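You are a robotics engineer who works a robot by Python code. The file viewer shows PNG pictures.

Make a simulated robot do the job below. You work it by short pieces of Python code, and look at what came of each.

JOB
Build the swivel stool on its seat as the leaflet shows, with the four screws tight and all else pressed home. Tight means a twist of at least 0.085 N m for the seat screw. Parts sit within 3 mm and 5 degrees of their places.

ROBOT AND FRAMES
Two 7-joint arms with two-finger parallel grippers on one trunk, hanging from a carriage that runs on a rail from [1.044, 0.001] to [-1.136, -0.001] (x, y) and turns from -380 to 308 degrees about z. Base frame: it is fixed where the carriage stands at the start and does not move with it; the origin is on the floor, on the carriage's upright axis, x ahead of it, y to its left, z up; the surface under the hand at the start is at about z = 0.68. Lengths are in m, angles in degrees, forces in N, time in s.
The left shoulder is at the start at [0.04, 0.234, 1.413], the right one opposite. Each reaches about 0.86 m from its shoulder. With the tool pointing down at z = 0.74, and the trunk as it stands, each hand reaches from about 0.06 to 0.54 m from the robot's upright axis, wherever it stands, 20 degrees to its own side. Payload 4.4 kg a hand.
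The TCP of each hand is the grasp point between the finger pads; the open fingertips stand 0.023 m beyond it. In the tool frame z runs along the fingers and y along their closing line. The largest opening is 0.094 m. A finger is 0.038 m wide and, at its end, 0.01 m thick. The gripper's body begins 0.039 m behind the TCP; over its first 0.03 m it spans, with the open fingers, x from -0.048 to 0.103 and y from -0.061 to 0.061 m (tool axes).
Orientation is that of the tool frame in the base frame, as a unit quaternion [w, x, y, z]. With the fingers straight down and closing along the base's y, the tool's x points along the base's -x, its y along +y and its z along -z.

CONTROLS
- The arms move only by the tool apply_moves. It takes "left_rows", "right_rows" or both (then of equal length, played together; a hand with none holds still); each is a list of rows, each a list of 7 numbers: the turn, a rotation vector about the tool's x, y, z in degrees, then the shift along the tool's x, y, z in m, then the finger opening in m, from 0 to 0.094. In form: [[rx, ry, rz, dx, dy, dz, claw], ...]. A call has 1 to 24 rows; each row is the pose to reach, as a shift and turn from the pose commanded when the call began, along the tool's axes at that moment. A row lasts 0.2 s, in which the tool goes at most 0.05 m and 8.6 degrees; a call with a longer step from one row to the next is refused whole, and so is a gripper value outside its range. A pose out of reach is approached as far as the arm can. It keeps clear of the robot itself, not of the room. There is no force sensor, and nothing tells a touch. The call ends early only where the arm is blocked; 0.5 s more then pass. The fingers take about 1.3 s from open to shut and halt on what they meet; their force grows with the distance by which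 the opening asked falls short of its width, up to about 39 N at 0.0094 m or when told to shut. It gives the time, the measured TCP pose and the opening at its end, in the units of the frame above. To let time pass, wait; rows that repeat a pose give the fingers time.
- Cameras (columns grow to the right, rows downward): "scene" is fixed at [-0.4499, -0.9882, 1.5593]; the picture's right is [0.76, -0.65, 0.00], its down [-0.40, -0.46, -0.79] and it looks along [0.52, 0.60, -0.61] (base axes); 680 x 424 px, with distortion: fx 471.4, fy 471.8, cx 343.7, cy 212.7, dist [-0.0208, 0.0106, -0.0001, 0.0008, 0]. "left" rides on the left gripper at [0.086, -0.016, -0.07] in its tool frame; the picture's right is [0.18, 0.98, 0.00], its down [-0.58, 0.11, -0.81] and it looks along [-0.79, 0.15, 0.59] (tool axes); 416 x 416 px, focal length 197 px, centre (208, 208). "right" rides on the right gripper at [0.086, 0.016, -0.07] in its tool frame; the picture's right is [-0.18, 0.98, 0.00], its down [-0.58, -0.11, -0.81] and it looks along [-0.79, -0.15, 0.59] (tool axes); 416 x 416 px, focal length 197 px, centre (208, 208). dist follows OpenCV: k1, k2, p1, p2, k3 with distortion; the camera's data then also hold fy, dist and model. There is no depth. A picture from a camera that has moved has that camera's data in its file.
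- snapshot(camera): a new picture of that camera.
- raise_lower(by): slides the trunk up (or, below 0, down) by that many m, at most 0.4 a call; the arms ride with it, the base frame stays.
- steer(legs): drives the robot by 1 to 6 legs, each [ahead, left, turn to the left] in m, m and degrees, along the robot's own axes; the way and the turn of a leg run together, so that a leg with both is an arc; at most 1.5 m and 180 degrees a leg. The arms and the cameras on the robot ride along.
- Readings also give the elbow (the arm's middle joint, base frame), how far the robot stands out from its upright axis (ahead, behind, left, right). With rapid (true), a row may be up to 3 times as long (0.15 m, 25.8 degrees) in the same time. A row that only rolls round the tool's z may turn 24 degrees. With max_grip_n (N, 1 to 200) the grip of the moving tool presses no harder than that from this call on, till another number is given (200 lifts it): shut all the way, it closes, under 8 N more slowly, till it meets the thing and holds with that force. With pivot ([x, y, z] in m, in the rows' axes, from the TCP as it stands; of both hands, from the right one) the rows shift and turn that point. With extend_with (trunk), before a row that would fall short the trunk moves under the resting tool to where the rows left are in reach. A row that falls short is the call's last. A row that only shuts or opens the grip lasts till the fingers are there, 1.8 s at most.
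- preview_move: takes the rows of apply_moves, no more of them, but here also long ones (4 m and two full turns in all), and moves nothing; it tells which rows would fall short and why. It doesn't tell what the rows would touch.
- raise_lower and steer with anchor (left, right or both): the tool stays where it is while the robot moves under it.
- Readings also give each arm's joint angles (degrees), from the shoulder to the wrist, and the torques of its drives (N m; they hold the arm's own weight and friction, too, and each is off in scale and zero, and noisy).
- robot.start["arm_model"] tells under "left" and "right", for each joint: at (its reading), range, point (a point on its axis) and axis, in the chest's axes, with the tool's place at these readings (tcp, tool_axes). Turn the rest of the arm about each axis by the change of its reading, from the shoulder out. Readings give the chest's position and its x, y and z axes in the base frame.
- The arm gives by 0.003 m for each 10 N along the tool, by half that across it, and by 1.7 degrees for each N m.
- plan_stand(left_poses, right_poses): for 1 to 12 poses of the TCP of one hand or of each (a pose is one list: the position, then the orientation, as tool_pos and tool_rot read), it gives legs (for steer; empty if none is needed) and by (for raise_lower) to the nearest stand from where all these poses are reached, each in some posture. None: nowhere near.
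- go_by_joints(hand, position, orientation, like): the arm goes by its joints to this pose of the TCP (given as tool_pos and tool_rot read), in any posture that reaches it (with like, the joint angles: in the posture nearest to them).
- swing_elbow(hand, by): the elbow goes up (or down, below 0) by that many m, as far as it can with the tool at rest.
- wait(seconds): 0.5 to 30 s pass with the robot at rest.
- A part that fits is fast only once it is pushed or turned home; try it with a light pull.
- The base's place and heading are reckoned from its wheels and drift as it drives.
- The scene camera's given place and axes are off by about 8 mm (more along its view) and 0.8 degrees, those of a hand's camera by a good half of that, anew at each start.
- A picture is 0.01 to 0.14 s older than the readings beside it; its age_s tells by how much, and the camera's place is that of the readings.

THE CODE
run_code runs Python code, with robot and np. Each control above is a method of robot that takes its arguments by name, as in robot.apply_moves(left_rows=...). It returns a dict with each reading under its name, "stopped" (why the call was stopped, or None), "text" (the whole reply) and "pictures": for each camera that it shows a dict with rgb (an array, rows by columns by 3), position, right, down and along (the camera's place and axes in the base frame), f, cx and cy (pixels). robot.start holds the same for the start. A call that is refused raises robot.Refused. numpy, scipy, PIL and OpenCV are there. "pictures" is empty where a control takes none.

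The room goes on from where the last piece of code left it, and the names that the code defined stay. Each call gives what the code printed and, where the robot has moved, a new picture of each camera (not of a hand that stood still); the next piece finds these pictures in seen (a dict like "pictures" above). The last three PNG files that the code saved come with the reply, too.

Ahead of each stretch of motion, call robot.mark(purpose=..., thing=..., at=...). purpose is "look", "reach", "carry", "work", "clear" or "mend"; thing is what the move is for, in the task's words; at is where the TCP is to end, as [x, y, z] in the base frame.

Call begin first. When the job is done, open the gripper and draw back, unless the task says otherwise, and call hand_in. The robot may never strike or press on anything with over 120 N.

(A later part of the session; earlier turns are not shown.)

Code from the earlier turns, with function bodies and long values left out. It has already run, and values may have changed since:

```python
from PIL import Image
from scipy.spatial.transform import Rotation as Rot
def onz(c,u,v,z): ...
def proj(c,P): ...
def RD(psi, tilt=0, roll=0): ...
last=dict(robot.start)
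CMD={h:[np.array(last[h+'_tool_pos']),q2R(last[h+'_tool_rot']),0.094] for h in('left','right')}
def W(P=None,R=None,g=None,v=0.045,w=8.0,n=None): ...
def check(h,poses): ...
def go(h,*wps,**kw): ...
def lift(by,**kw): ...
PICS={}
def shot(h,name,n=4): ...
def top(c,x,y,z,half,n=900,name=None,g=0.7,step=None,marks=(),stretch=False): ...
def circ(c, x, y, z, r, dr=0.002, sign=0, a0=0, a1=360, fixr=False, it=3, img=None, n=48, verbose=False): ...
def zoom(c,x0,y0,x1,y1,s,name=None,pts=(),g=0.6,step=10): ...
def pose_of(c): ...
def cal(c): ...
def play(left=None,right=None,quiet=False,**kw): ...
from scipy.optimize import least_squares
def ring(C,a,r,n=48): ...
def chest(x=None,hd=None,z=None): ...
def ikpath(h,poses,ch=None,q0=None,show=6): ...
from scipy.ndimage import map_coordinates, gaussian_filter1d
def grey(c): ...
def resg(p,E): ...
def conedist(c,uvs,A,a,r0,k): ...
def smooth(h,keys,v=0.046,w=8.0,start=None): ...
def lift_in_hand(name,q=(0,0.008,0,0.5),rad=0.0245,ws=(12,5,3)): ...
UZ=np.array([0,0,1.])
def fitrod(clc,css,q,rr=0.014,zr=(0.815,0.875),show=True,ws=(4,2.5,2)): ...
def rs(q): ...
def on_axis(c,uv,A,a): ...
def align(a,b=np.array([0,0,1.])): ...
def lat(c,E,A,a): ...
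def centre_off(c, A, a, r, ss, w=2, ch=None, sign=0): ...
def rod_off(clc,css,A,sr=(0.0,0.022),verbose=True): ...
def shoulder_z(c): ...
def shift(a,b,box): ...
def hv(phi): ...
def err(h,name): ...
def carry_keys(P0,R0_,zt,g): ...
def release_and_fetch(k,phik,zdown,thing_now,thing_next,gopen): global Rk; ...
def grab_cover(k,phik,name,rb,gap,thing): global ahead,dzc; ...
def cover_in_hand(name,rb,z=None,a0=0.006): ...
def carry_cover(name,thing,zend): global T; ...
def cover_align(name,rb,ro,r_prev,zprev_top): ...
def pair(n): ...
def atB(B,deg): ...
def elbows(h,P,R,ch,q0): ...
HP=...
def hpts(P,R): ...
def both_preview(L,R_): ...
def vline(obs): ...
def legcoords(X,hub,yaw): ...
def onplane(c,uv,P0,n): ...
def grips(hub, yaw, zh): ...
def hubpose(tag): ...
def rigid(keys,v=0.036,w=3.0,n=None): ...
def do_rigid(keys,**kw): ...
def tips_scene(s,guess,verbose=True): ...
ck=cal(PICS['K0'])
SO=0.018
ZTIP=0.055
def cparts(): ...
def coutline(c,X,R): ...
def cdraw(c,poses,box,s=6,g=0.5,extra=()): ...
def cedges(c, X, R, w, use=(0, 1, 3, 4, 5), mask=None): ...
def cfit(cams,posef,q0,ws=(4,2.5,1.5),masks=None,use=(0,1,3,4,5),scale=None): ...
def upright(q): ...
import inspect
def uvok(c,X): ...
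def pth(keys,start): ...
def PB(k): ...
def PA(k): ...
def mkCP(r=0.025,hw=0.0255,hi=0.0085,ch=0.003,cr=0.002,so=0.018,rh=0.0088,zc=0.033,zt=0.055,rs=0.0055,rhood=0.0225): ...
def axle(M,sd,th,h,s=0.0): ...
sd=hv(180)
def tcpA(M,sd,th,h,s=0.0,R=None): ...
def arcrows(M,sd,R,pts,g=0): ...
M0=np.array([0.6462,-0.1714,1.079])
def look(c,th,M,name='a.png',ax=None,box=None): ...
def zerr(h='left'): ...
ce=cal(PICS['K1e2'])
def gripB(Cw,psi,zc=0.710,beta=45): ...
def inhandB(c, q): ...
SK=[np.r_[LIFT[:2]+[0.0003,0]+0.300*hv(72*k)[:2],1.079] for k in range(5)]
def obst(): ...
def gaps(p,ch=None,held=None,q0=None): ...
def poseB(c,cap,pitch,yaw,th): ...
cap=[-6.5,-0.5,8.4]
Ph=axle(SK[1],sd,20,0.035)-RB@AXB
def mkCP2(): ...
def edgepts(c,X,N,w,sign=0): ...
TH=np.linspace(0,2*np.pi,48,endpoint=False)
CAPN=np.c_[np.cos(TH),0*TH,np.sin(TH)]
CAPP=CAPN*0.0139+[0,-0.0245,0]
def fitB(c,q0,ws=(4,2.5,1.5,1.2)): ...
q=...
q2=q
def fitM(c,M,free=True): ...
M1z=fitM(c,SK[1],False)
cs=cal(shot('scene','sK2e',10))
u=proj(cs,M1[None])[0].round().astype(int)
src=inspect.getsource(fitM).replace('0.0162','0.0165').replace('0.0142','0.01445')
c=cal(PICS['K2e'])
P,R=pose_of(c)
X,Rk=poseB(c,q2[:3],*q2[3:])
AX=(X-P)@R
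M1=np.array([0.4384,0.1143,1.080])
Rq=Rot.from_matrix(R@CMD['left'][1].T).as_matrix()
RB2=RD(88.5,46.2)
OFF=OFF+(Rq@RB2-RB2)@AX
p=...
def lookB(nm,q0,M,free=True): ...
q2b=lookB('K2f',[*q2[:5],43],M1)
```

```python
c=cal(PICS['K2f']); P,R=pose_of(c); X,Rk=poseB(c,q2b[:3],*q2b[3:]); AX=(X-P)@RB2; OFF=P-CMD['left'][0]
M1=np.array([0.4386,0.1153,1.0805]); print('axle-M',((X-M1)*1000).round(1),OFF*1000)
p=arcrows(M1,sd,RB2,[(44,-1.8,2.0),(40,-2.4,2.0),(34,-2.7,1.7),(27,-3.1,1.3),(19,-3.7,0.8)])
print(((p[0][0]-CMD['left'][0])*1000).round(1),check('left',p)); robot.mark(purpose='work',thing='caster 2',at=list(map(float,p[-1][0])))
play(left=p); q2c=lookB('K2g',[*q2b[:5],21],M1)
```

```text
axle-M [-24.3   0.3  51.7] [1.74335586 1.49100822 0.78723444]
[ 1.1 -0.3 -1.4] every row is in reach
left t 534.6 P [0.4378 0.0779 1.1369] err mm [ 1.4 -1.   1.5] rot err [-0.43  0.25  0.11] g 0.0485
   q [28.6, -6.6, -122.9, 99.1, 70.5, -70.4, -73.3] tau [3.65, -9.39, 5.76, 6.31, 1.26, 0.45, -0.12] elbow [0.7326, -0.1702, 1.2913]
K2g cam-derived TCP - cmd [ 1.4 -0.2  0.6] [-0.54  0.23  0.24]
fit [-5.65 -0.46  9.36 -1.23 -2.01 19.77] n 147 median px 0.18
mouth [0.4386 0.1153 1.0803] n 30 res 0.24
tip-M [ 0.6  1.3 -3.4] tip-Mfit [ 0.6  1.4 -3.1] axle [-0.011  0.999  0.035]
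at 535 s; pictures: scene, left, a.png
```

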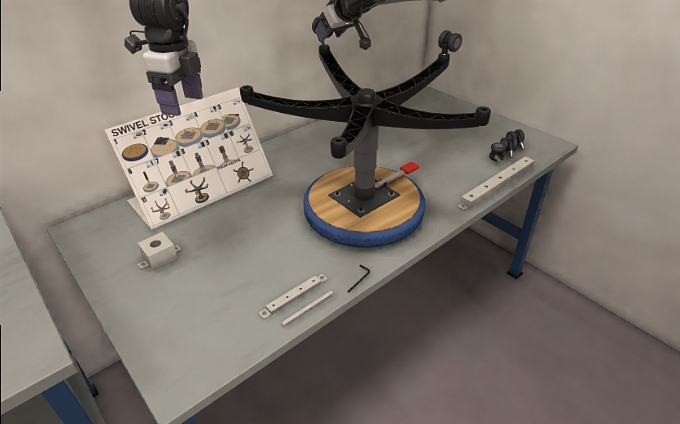

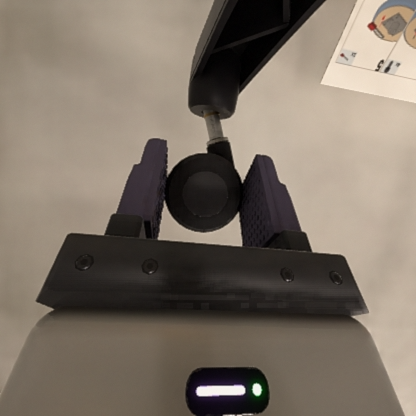

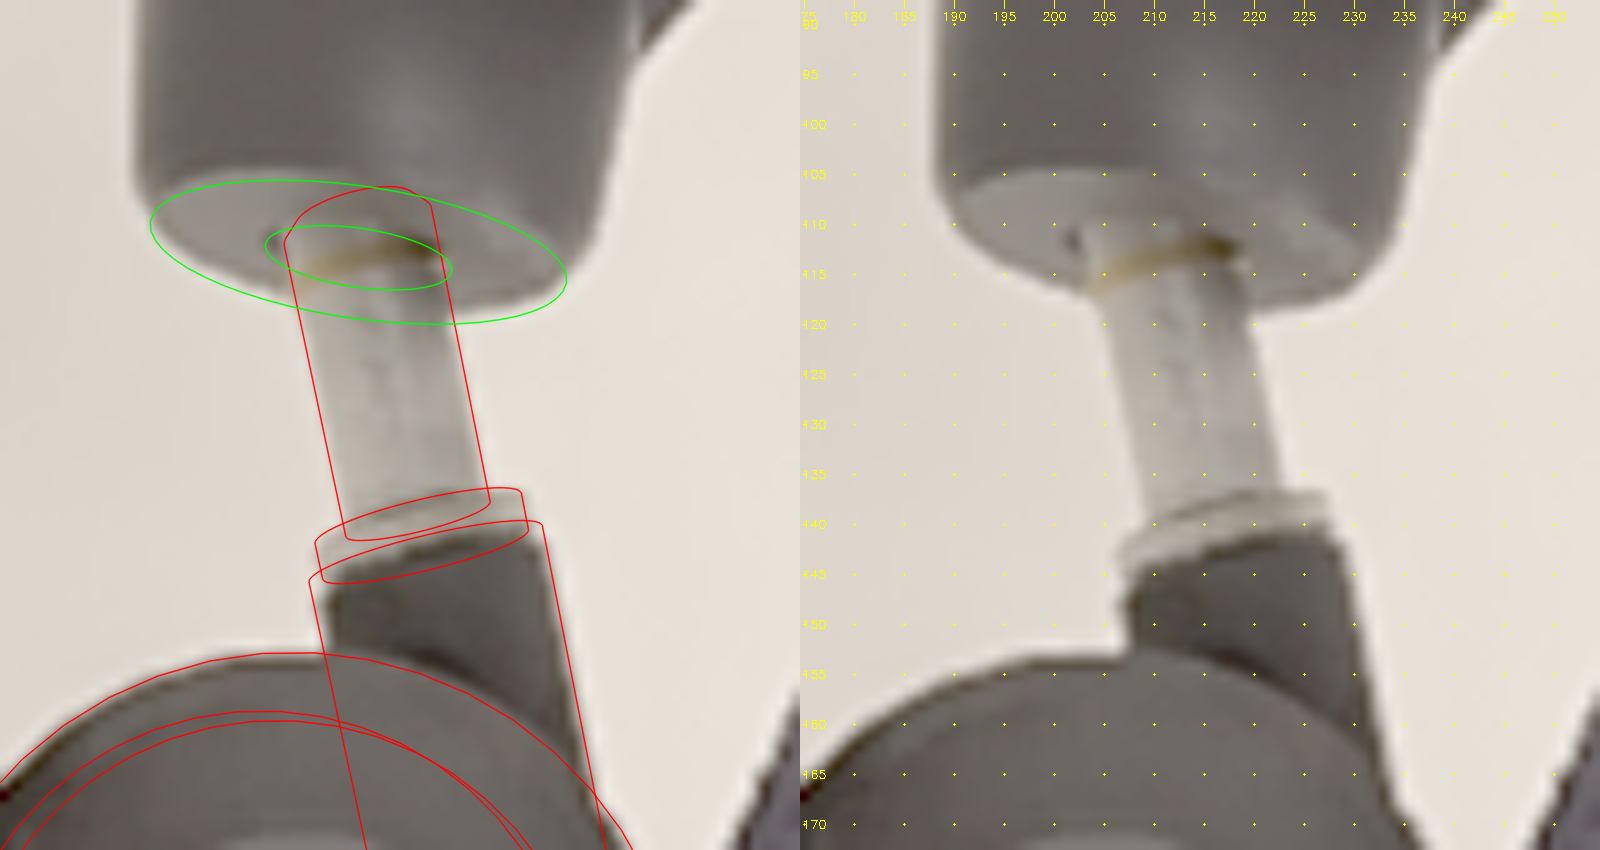

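```python
c=cal(PICS['K2g']); P,R=pose_of(c); OFF=P-CMD['left'][0]; e0=zerr(); print(OFF*1000,e0)
p=arcrows(M1,sd,RB2,[(13,-4.6,0.5),(8,-6.2,0.2),(4,-8.2,0),(1.5,-11,0),(0.7,-13,0)])
robot.mark(purpose='work',thing='caster 2',at=list(map(float,tcpA(M1,sd,0,-0.021,0,RB2))))
play(left=p); e=zerr(); print(e)
if e[2]-e0[2]<2.2:
    play(left=arcrows(M1,sd,RB2,[(0.5,-17,0),(0.5,-20,0),(0.5,-21.5,0)]))
q2d=lookB('K2h',[*q2c[:5],1],M1)
```

```text
[0.88264908 0.56903394 1.17460807] [ 1.37056096 -1.00362625  1.51257111]
left t 535.9 P [0.4568 0.0782 1.125 ] err mm [ 2.1 -1.6  1.9] rot err [-0.32  0.29  0.21] g 0.0485
   q [28.9, -4.0, -123.8, 99.6, 69.7, -69.0, -74.8] tau [3.0, -7.83, 5.28, 6.1, 0.99, 0.52, -0.04] elbow [0.7484, -0.1709, 1.2865]
[ 2.09621844 -1.62560052  1.94789183]
left t 536.8 P [0.4568 0.077  1.1164] err mm [ 1.9 -2.8  1.9] rot err [-0.35  0.32  0.14] g 0.0485
   q [28.5, -3.9, -124.0, 98.3, 69.8, -68.6, -76.0] tau [3.2, -8.29, 4.99, 5.65, 0.88, 0.48, -0.06] elbow [0.749, -0.1691, 1.2865]
K2h cam-derived TCP - cmd [ 0.6 -2.   2.3] [-0.35  0.13  0.17]
fit [-5.82 -0.01  8.99 -0.71 -0.04 -1.74] n 118 median px 0.1
mouth [0.4381 0.1129 1.0797] n 28 res 0.33
tip-M [ -1.7   0.2 -19.8] tip-Mfit [ -1.3   2.7 -19. ] axle [0.023 0.999 0.028]
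at 537 s; pictures: scene, left, a.png
```

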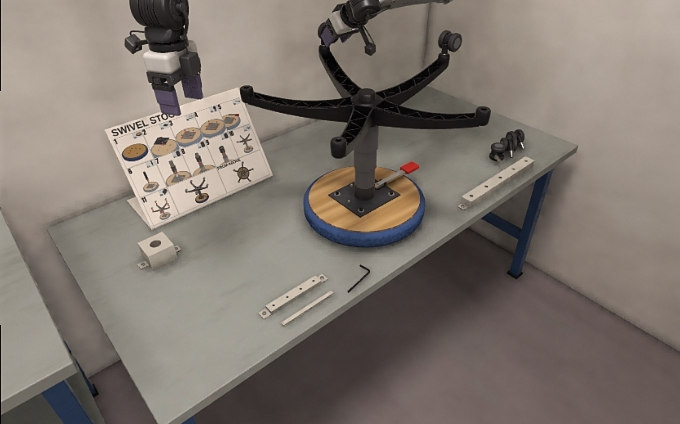

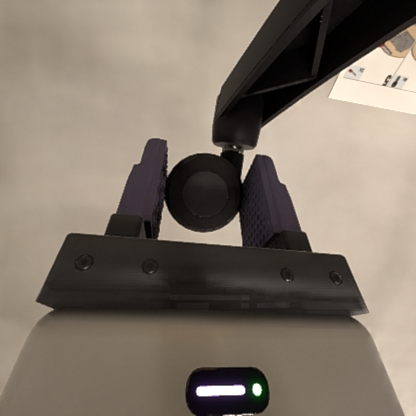

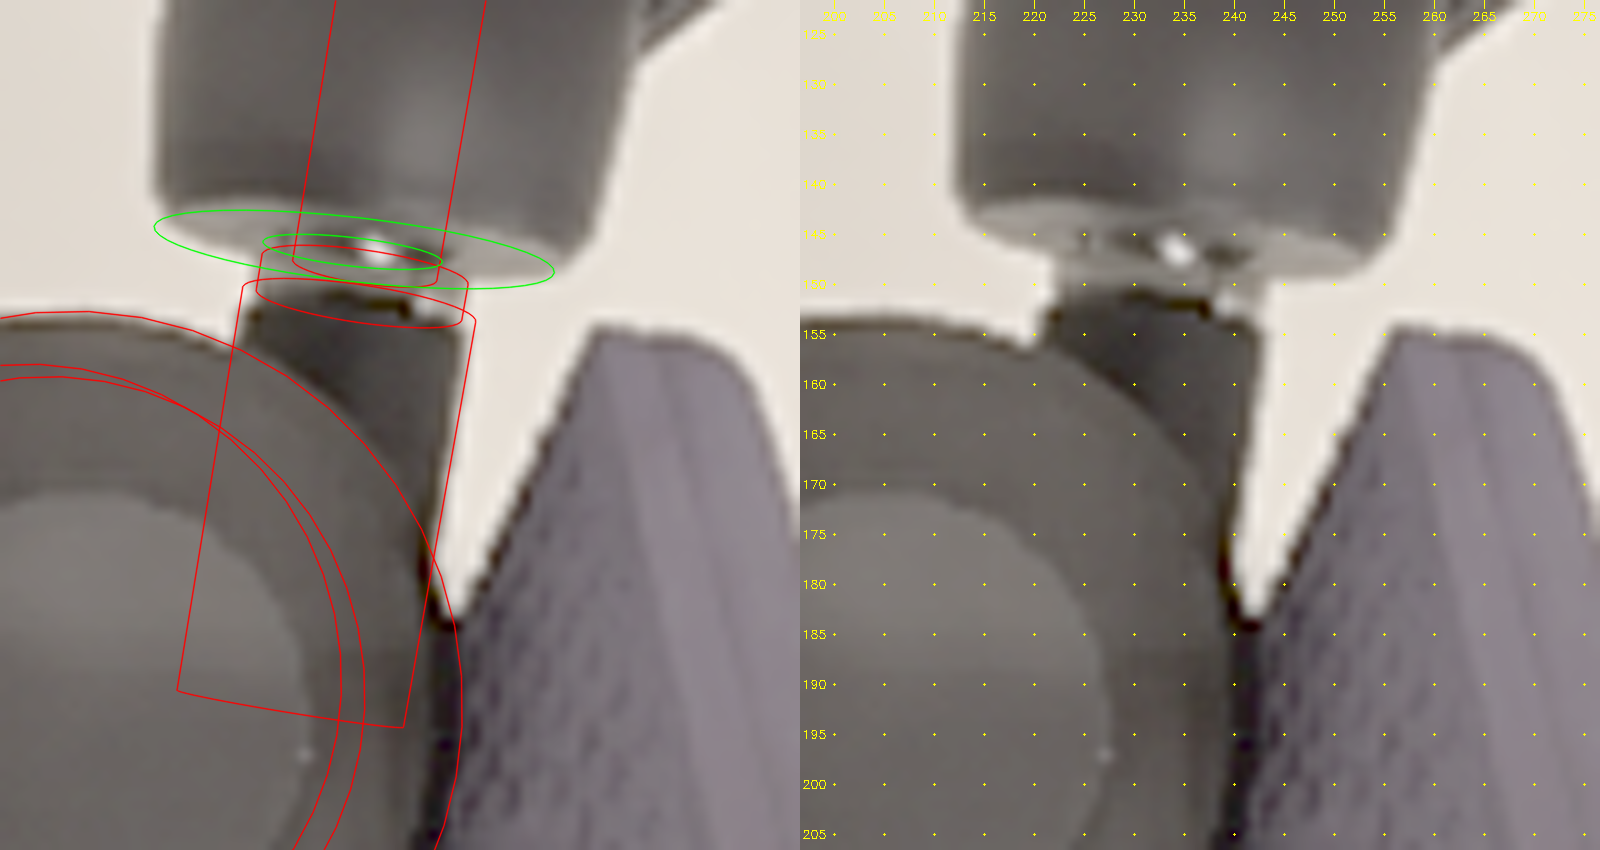

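```python
P0=CMD['left'][0].copy()
robot.mark(purpose='work',thing='caster 2',at=list(map(float,P0-UZ*0.002)))
play(left=[(P0+[0,0,-0.004],RB2,0),(P0+[0,0,-0.007],RB2,0),(P0+[0,0,-0.009],RB2,0)])
q2e=lookB('K2i',[*q2d[:5],0],M1)
shot('scene','sK2i',8); print([np.round(shift(PICS['sK2e'],PICS['sK2i'],b),2) for b in[(235,80,260,100),(330,130,350,160),(470,100,495,130),(435,28,465,70)]])
```

```text
left t 537.7 P [0.4566 0.0783 1.1151] err mm [ 1.7 -1.5  9.6] rot err [ 0.99  0.18 -0.18] g 0.0485
   q [28.2, -3.9, -123.7, 97.3, 71.4, -68.5, -77.6] tau [6.09, -4.0, 3.77, -1.85, -2.3, 0.65, -0.03] elbow [0.7463, -0.1648, 1.2884]
K2i cam-derived TCP - cmd [ 1.7 -2.1  8.7] [ 0.79  0.04 -0.09]
fit [-5.7  -0.4   8.72  1.   -0.03 -2.78] n 119 median px 0.15
mouth [0.4381 0.1169 1.0814] n 21 res 0.16
tip-M [ -1.9   0.7 -20.9] tip-Mfit [ -1.4  -0.9 -21.8] axle [0.028 0.999 0.02 ]
[array([-0.06,  0.08], dtype=float32), array([-0.04, -0.26], dtype=float32), array([-0.16, -0.29], dtype=float32), array([-0.22, -0.05], dtype=float32)]
at 538 s; pictures: scene, a.png
```

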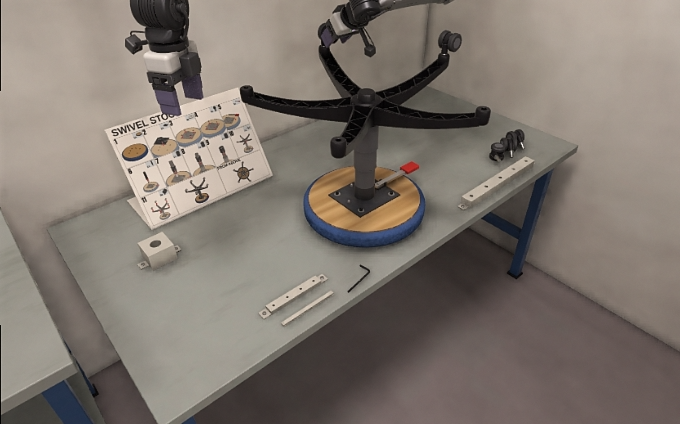

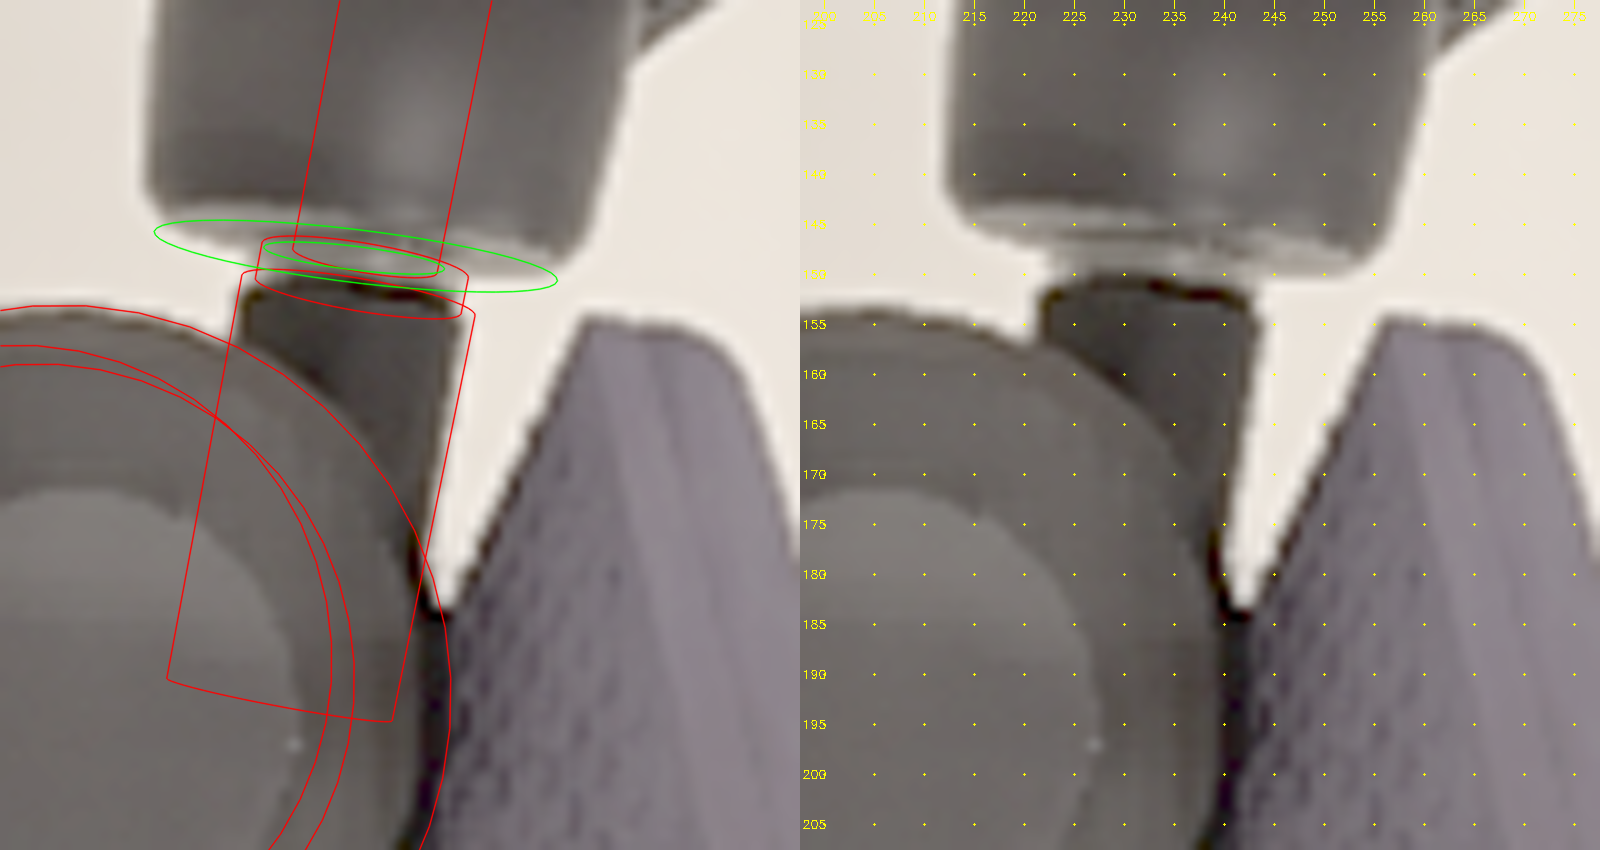

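```python
Pp=np.array([P0[0],P0[1],1.1172])
robot.mark(purpose='work',thing='caster 2',at=list(map(float,Pp)))
play(left=[((CMD['left'][0]+Pp)/2,RB2,0),(Pp,RB2,0)])
q2f=lookB('K2j',[*q2d[:5],0],M1); print('boss',shift(PICS['K2i'],PICS['K2j'],(205,125,265,146)),'housing',shift(PICS['K2i'],PICS['K2j'],(218,148,246,160)))
```

```text
left t 538.3 P [0.4579 0.0776 1.1157] err mm [ 3.  -2.2 -1.5] rot err [ 0.4  -0.17  0.02] g 0.0485
   q [28.4, -3.9, -123.8, 97.9, 70.7, -68.9, -76.6] tau [2.29, -9.71, 6.16, 7.75, 1.31, 0.49, -0.08] elbow [0.7488, -0.1656, 1.288]
K2j cam-derived TCP - cmd [ 1.8 -2.  -1.3] [ 0.29 -0.25  0.01]
fit [-6.01  0.06  8.88 -0.83  1.85 -4.93] n 120 median px 0.2
mouth [0.4392 0.1141 1.0786] n 26 res 0.33
tip-M [ -2.3   2.3 -18.7] tip-Mfit [ -2.9   3.6 -16.8] axle [0.058 0.997 0.042]
boss [0.07226242 0.40738717] housing [0.03919534 0.41084978]
at 538 s; pictures: scene, a.png
```

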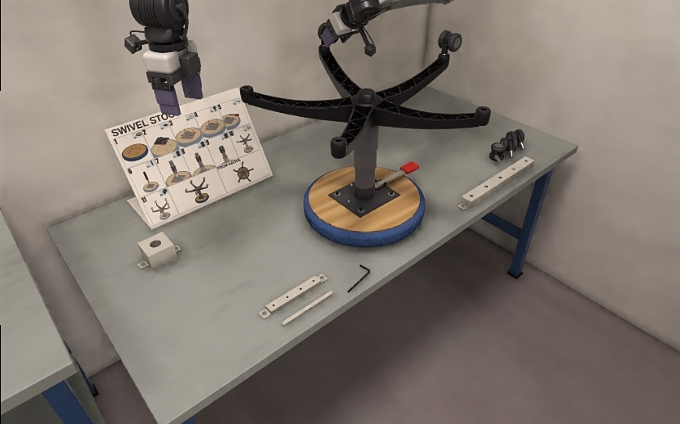

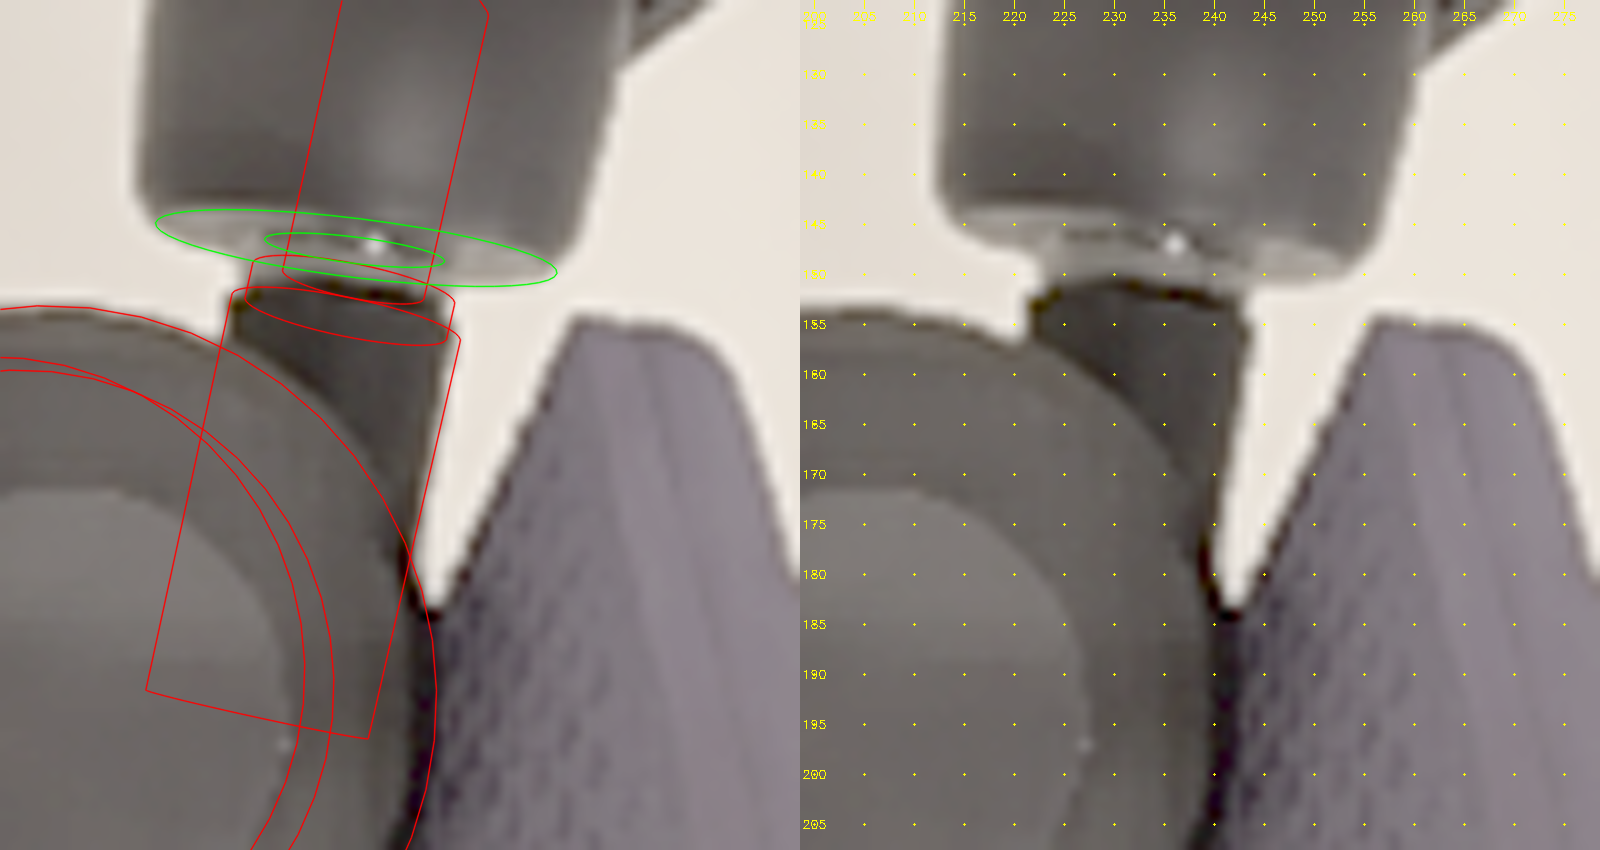

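```python
DONE=[0,1]
cg=cal(PICS['K1g'])
for z in(0.726,0.7285,0.731):
    print(z,[circ(c,*onz(c,*proj(c,np.array([[0.894,-0.2595,0.7285]]))[0],z)[:2],z,0.014,0.004,sign=-1).round(4) for c in(ck,ce)])
Image.fromarray(np.hstack([top(ck,0.955,-0.255,0.7045,0.11,750,g=0.5),top(ce,0.955,-0.255,0.7045,0.11,750,g=0.5)])).save('a.png')
u=proj(ck,np.array([[0.96,-0.255,0.7]]))[0].round().astype(int); u2=proj(ce,np.array([[0.96,-0.255,0.7]]))[0].round().astype(int)
Image.fromarray(np.hstack([zoom(ck,max(0,u[0]-55),u[1]-40,max(0,u[0]-55)+115,u[1]+40,7,g=0.5),zoom(ce,max(0,u2[0]-55),u2[1]-40,max(0,u2[0]-55)+115,u2[1]+40,7,g=0.5)])).save('b.png'); print(HP.round(3).tolist()[:60],len(HP))
```

```text
0.726 [array([ 0.8973, -0.2564,  0.0143,  0.1969]), array([ 0.896 , -0.2569,  0.0139,  0.1048])]
0.7285 [array([ 0.8961, -0.2579,  0.0142,  0.1955]), array([ 0.8945, -0.2586,  0.0138,  0.1038])]
0.731 [array([ 0.895 , -0.2593,  0.0141,  0.1942]), array([ 0.893 , -0.2604,  0.0137,  0.1025])]
[[-0.019, -0.055, 0.023], [-0.019, 0.055, 0.023], [0.019, -0.055, 0.023], [0.019, 0.055, 0.023], [-0.03, -0.062, -0.039], [-0.03, -0.062, -0.09], [-0.03, 0.062, -0.039], [-0.03, 0.062, -0.09], [0.03, -0.062, -0.039], [0.03, -0.062, -0.09], [0.03, 0.062, -0.039], [0.03, 0.062, -0.09], [-0.048, 0.0, -0.045], [0.115, 0.02, -0.06], [0.115, -0.02, -0.06], [0.11, 0.0, -0.09], [0.055, 0.0, -0.162], [0.028, 0.048, -0.162], [-0.027, 0.048, -0.162], [-0.055, 0.0, -0.162], [-0.028, -0.048, -0.162], [0.028, -0.048, -0.162], [0.0, 0.0, -0.21]] 23
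at 538 s; pictures: a.png, b.png
```

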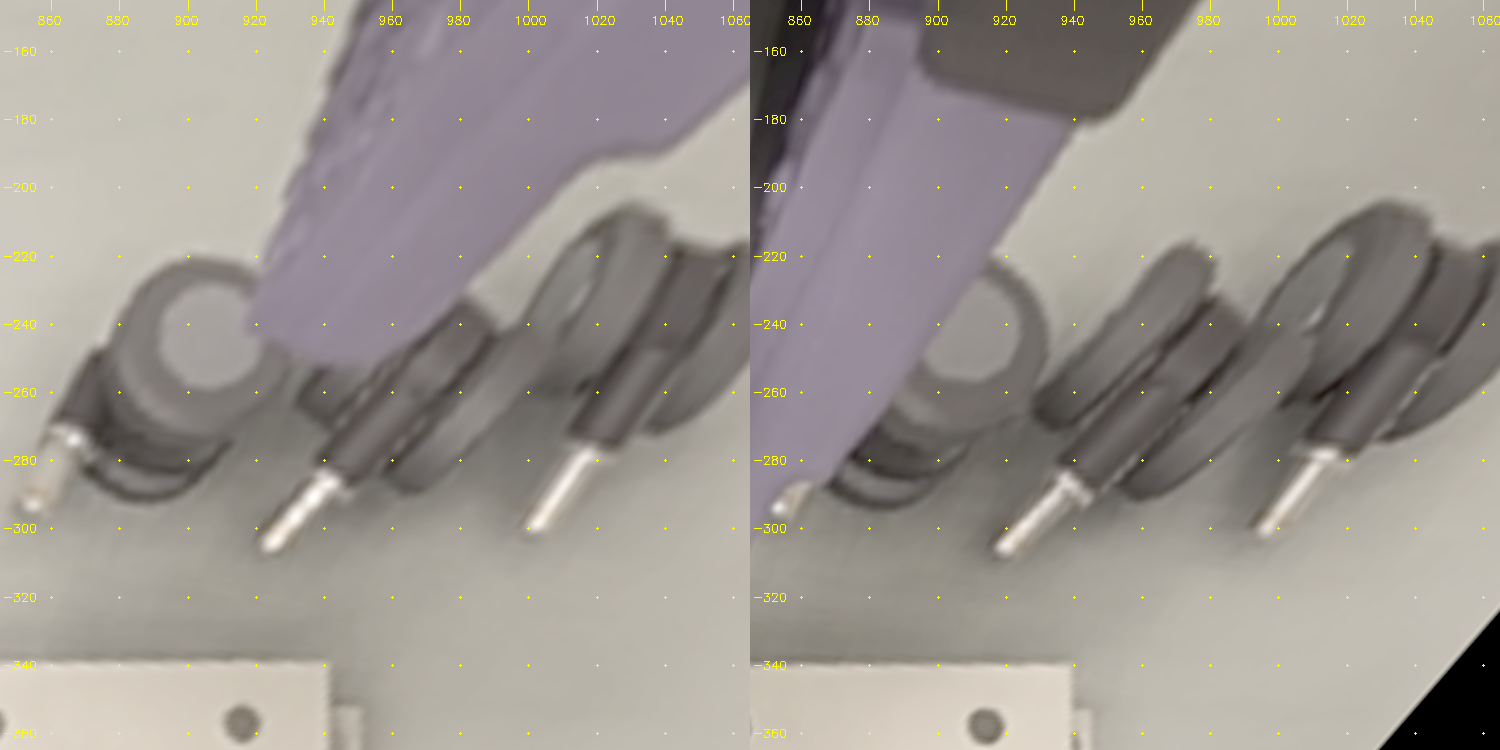

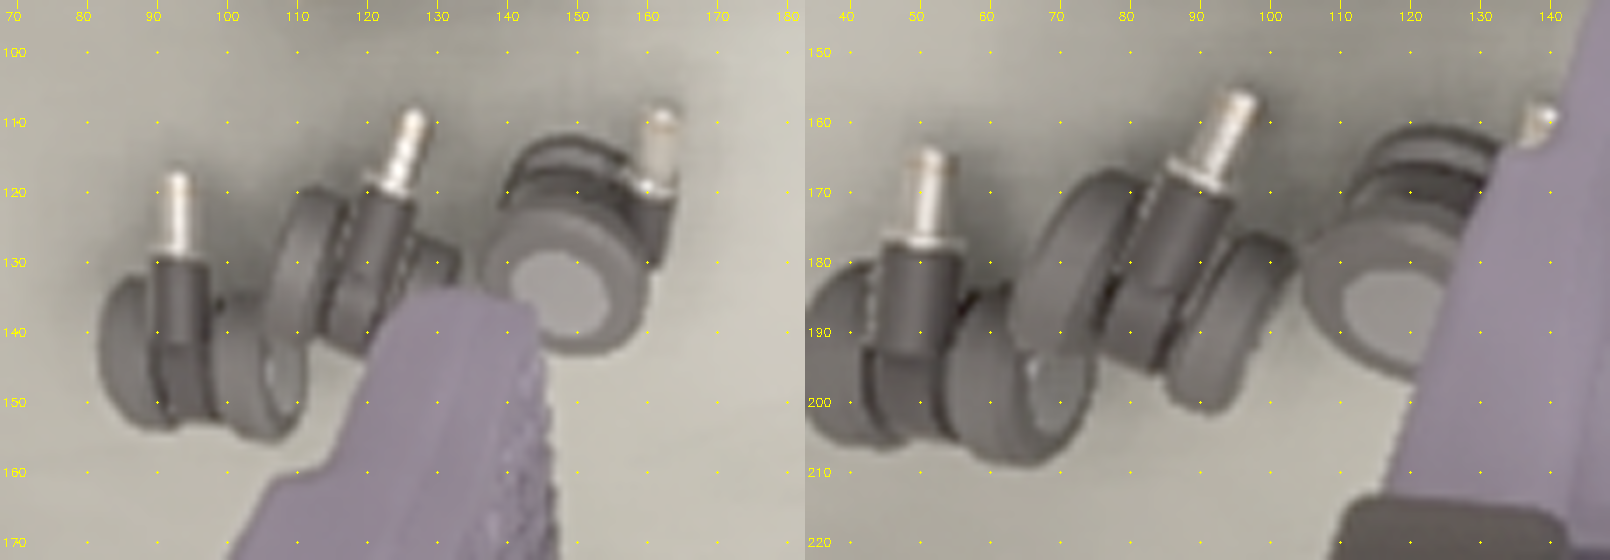

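```python
K3=np.array([0.895,-0.2583]); Pg,Rg=gripB(K3,25,0.7095,40); dz=0.165
Pn=np.array([Pp[0]+0.001,Pp[1],1.115])
keys=[(Pn-RB2[:,2]*0.05+UZ*0.012,RB2,0.066),(np.array([0.53,-0.11,1.225]),RD(75,28),0.066),(np.array([0.70,-0.27,1.215]),RD(52,0),0.066),(np.array([0.85,-0.275,1.10]),RD(34,-25),0.066),(Pg+UZ*(0.055+dz),Rg,0.066)]
p2=smooth('left',keys,start=(Pn,RB2,0.066)); t=check('left',p2+[(Pg+UZ*dz,Rg,0.066)]); print(len(p2),t); g_,o=gaps(p2); print(g_); o=ikpath('left',p2+[(Pg+UZ*dz,Rg,0.066)],show=7)
```

```text
19 every row is in reach
[ 36  64  92 123 106  77  62  60  73  66  58  58  68  83 103 128 149 158 166]
0 P [0.455 0.055 1.151] q [  32.   -4. -121.  104.   73.  -72.  -73.] err 0.000 elbow [ 0.75 -0.19  1.3 ] wrist [ 0.45 -0.06  1.26]
3 P [ 0.492 -0.052  1.213] q [  48.   -2. -115.  116.   77.  -81.  -75.] err 0.000 elbow [ 0.78 -0.27  1.36] wrist [ 0.48 -0.14  1.35]
6 P [ 0.566 -0.16   1.224] q [  62.    9. -114.  122.   72.  -82.  -91.] err 0.000 elbow [ 0.85 -0.31  1.43] wrist [ 0.55 -0.22  1.38]
10 P [ 0.696 -0.27   1.215] q [  73.   31. -121.  127.   53.  -70. -121.] err 0.000 elbow [ 0.99 -0.28  1.51] wrist [ 0.69 -0.27  1.38]
13 P [ 0.806 -0.274  1.153] q [  70.   51. -129.  121.   33.  -41. -142.] err 0.000 elbow [ 1.09 -0.18  1.52] wrist [ 0.84 -0.25  1.31]
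16 P [ 0.876 -0.271  1.044] q [  54.   54. -125.   94.   17.   -3. -150.] err 0.000 elbow [ 1.09 -0.13  1.46] wrist [ 0.95 -0.23  1.18]
19 P [ 0.896 -0.258  0.905] q [  31.   37. -112.   48.   14.   29. -156.] err 0.000 elbow [ 1.   -0.12  1.34] wrist [ 0.99 -0.21  1.03]
at 538 s; pictures: scene
```

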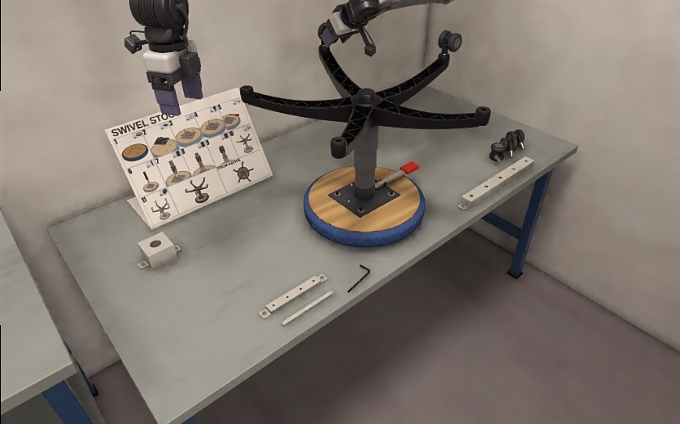

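```python
dz=0.155; keys[-1]=(Pg+UZ*(0.055+dz),Rg,0.066)
robot.mark(purpose='clear',thing='caster 2',at=list(map(float,keys[0][0])))
play(left=[(Pn,RB2,0.066)],quiet=True); print(last['left_gripper_width'])
p2=smooth('left',keys); t=check('left',p2); print(t)
if last['left_gripper_width']>0.06 and t.startswith('every'):
    robot.mark(purpose='reach',thing='caster 3',at=list(map(float,Pg)))
    if play(left=p2):
        shot('left','K3pre',4)
        lift(-dz); CMD['left'][2]=0.066
        c=cal(shot('left','K3a',6))
        r_=circ(c,K3[0],K3[1],0.7283,0.014,0.004,sign=-1,verbose=True)
        Image.fromarray(top(c,0.91,-0.265,0.7283,0.07,800,g=0.6,marks=[r_[:3]])).save('a.png')
```

```text
0.0657
every row is in reach
left t 543.6 P [ 0.8952 -0.2579  0.9474] err mm [-0.5  0.1 -2.5] rot err [ 0.17  0.17 -0.12] g 0.0657
   q [34.4, 44.6, -110.2, 63.5, 8.3, 22.1, -152.1] tau [11.97, 8.46, 4.94, 0.61, 0.08, 0.67, -0.01] elbow [1.0372, -0.1095, 1.3791]
K3pre cam-derived TCP - cmd [-1.2 -0.5 -2.3] [ 0.13  0.21 -0.02]
t: 546.0
left_tool_pos: [0.8948, -0.2585, 0.793]
left_tool_rot: [-0.335, -0.203, 0.917, -0.073]
left_gripper_width: 0.0657
left_joint angles: [34.2, 44.5, -109.8, 63.2, 7.7, 22.2, -151.6]
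left_joint torques: [11.66, 8.36, 5.44, -0.12, 0.25, 0.7, -0.08]
left_elbow: [1.0348, -0.1107, 1.2223]
right_tool_pos: [-0.1116, -0.1294, 1.0176]
right_tool_rot: [0.002, 0.498, 0.867, -0.002]
right_gripper_width: 0.0659
right_joint angles: [21.7, 100.9, -110.4, 96.6, -23.8, 3.8, 89.2]
right_joint torques: [-1.55, 18.1, 0.06, -1.52, 0.0, -0.21, -0.03]
right_elbow: [-0.0624, -0.1125, 1.5018]
trunk travel left (down, up): [-0.603, 0.167]
robot x, y, heading: [0.5362, 0.0022, -80.4]
stands out: [0.365, 0.094, 0.551, 0.714]
chest position: [0.5349, -0.0009, 1.4689]
chest axes: [[0.1653, -0.9862, 0.0], [0.9862, 0.1653, -0.0001], [0.0001, 0.0, 1.0]]
K3a cam-derived TCP - cmd [-1.5  0.3  0.5] [0.03 0.13 0.1 ]
circle 0.8936 -0.2592 r 0.0139 res 0.07
at 546 s; pictures: scene, right, left, a.png
```

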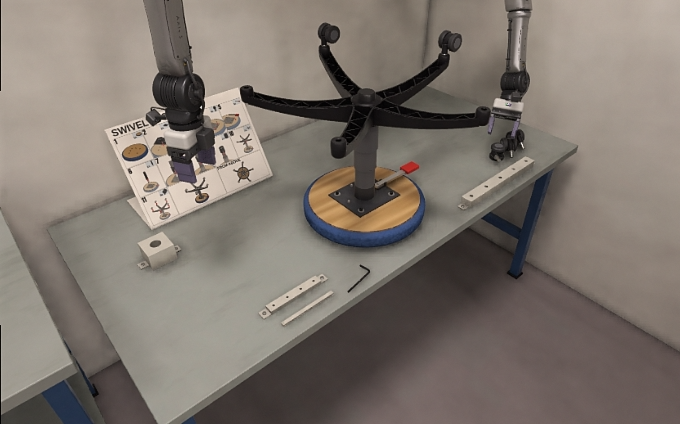

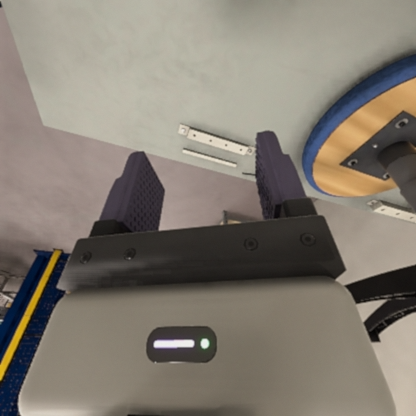

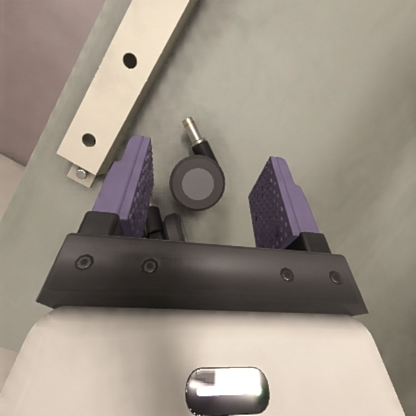

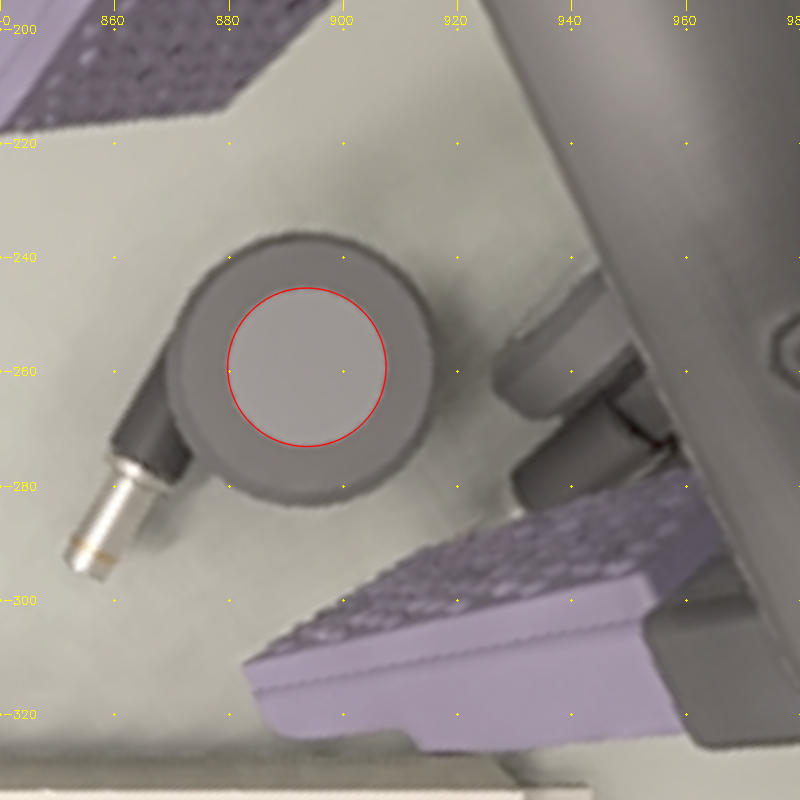

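```python
Pg,Rg=gripB([0.8943,-0.2593],25,0.7088,40)
p=smooth('left',[(Pg+UZ*0.012,Rg,0.064),(Pg,Rg,0.063)],v=0.018); print(len(p),check('left',p))
play(left=p); c=cal(shot('left','K3b',6)); P,R=pose_of(c); cor=P+R@[-0.019,0,0.0238]; print('corner',cor)
r_=circ(c,0.8936,-0.2592,0.7283,0.014,0.004,sign=-1,verbose=True); capt=(np.r_[r_[:2],0.7283]-P)@R*1000; print('cap in tool',capt)
if np.linalg.norm(r_[:2]-cor[:2])<0.003 and 0.706<cor[2]<0.7125:
    go('left',W(g=0.0,n=1)); c2=cal(shot('left','K3c',6))
    Image.fromarray(np.hstack([zoom(c,130,90,290,250,5),zoom(c2,130,90,290,250,5)])).save('a.png')
```

```text
3 every row is in reach
left t 547.4 P [ 0.8952 -0.2577  0.7401] err mm [0.2 1.3 0.9] rot err [-0.13 -0.15 -0.11] g 0.0626
   q [27.9, 34.3, -106.5, 42.4, 7.5, 31.7, -152.5] tau [12.0, 8.12, 4.34, -0.56, 0.23, 0.62, -0.05] elbow [0.9809, -0.1118, 1.1752]
K3b cam-derived TCP - cmd [-0.3  1.   1.1] [-0.21 -0.   -0.01]
corner [ 0.89424214 -0.25766784  0.70834025]
circle 0.8949 -0.2595 r 0.0138 res 0.05
cap in tool [-6.05174621 -1.94186136  8.61674184]
left t 548.6 P [ 0.8958 -0.2577  0.7398] err mm [0.8 1.3 0.6] rot err [-0.13 -0.15 -0.11] g 0.0482
   q [27.9, 34.3, -106.4, 42.4, 7.4, 31.7, -152.4] tau [11.44, 7.78, 4.26, -0.93, 0.24, 0.7, -0.07] elbow [0.9809, -0.1118, 1.1752]
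K3c cam-derived TCP - cmd [-0.3  0.4  1.3] [-0.22 -0.08 -0.11]
at 549 s; pictures: scene, left, a.png
```

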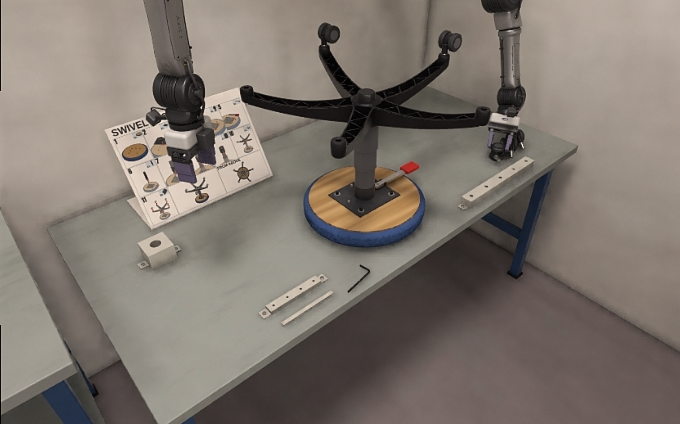

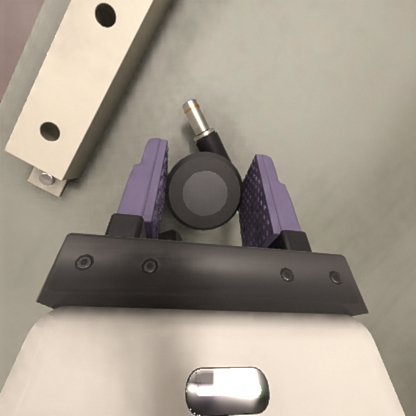

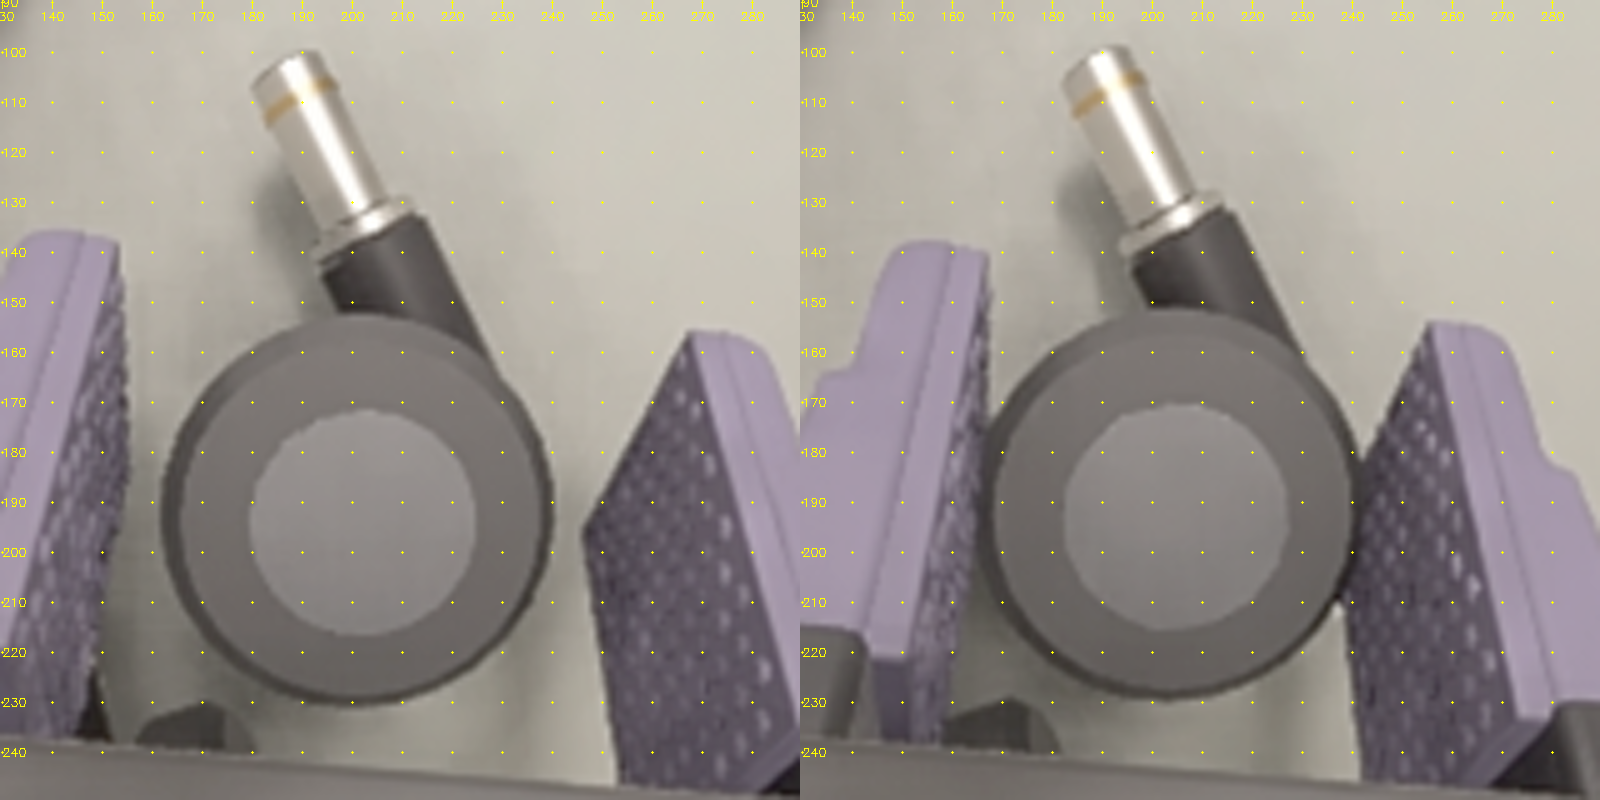

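```python
robot.mark(purpose='carry',thing='caster 3',at=[0.08,-0.03,1.16])
lift(0.15); CMD['left'][2]=0.0
q=fitB(cal(PICS['K3b']),[-6,-1.9,8.6,5,0,35]); print(poseB(cal(PICS['K3b']),q[:3],*q[3:])[1][:,1])
c=cal(shot('left','K3d',6)); q3=fitB(c,[-6,-0.3,8.6,q[3],0,35]); X,Rk=poseB(c,q3[:3],*q3[3:]); P,R=pose_of(c); AX=(X-P)@R; print(AX*1000,Rk[:,1])
RB3=RD(90,50); BX=0.28; d=np.array([last['chest position'][0]-BX,0,0])
SK=[np.r_[np.array([0.3459,-0.1710])+0.3003*hv(72*k)[:2],1.080] for k in range(5)]
Ph=axle(SK[2],sd,41,0.03)-RB3@AX; print(Ph)
keys=[(np.array([0.84,-0.32,1.07]),RD(38,-22),0),(np.array([0.69,-0.335,1.215]),RD(55,5),0),(np.array([0.50,-0.22,1.225]),RD(76,33),0),(Ph+d,RB3,0)]
p=smooth('left',keys,v=0.045,w=8); print(len(p),check('left',p+[(axle(SK[2],sd,0,-0.03)-RB3@AX+d,RB3,0)])); g_,o=gaps(p,held=AX); print(g_,o[-1][0].round(0),o[-1][2][3])
print('drive',[gaps([(Ph+d*(1-t),RB3,0)],chest(x=last['chest position'][0]-d[0]*t),AX,o[-1][0])[0][0] for t in np.linspace(0,1,9)])
```

```text
t: 551.0
left_tool_pos: [0.8937, -0.2576, 0.8899]
left_tool_rot: [-0.333, -0.202, 0.918, -0.075]
left_gripper_width: 0.0482
left_joint angles: [28.3, 34.3, -107.5, 42.6, 8.7, 31.6, -153.0]
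left_joint torques: [11.5, 8.2, 4.29, -0.64, 0.2, 0.68, -0.02]
left_elbow: [0.9802, -0.1145, 1.3263]
right_tool_pos: [-0.1111, -0.129, 1.1669]
right_tool_rot: [0.002, 0.498, 0.867, -0.002]
right_gripper_width: 0.0659
right_joint angles: [21.9, 100.9, -110.6, 96.5, -23.4, 3.8, 88.8]
right_joint torques: [-1.67, 18.93, 0.19, -1.34, -0.05, -0.12, -0.03]
right_elbow: [-0.0627, -0.1163, 1.6501]
trunk travel left (down, up): [-0.753, 0.017]
robot x, y, heading: [0.5362, 0.0022, -80.4]
stands out: [0.36, 0.094, 0.496, 0.714]
chest position: [0.5356, 0.0002, 1.6159]
chest axes: [[0.1653, -0.9862, 0.0], [0.9862, 0.1653, 0.0], [0.0, 0.0, 1.0]]
fit [-6.36 -1.99  8.87  4.59 -2.04 34.92] n 167 median px 0.19
[-0.00613755  0.03305909 -0.99943455]
K3d cam-derived TCP - cmd [ 0.8 -1.4  0.2] [-0.04  0.2   0.01]
fit [-6.15 -0.9   9.69  4.55 -2.16 35.14] n 171 median px 0.2
[-22.02912573   0.02052025  28.32610046] [-0.00656195  0.03527821 -0.99935599]
[ 0.08047424 -0.03034719  1.16465047]
21 left hand would fall short: row 21, 22 (row 21: the arm would meet the robot's body; short by 0.028 m and 2.0 degrees; another posture of the arm reaches the last pose; with extend_with the robot looks for a place from which the rows are in reach)
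[175 169 157 139 128 123 106  98  99  86  71  61  64  81 100 100  94  85  76  48  29] [  38.  -21. -116.   79.   94.  -72.  -86.] [ 0.64850004 -0.22389891  1.34096794]
drive [np.int64(29), np.int64(32), np.int64(47), np.int64(70), np.int64(64), np.int64(49), np.int64(27), np.int64(16), np.int64(19)]
at 551 s; pictures: scene, right, left
```

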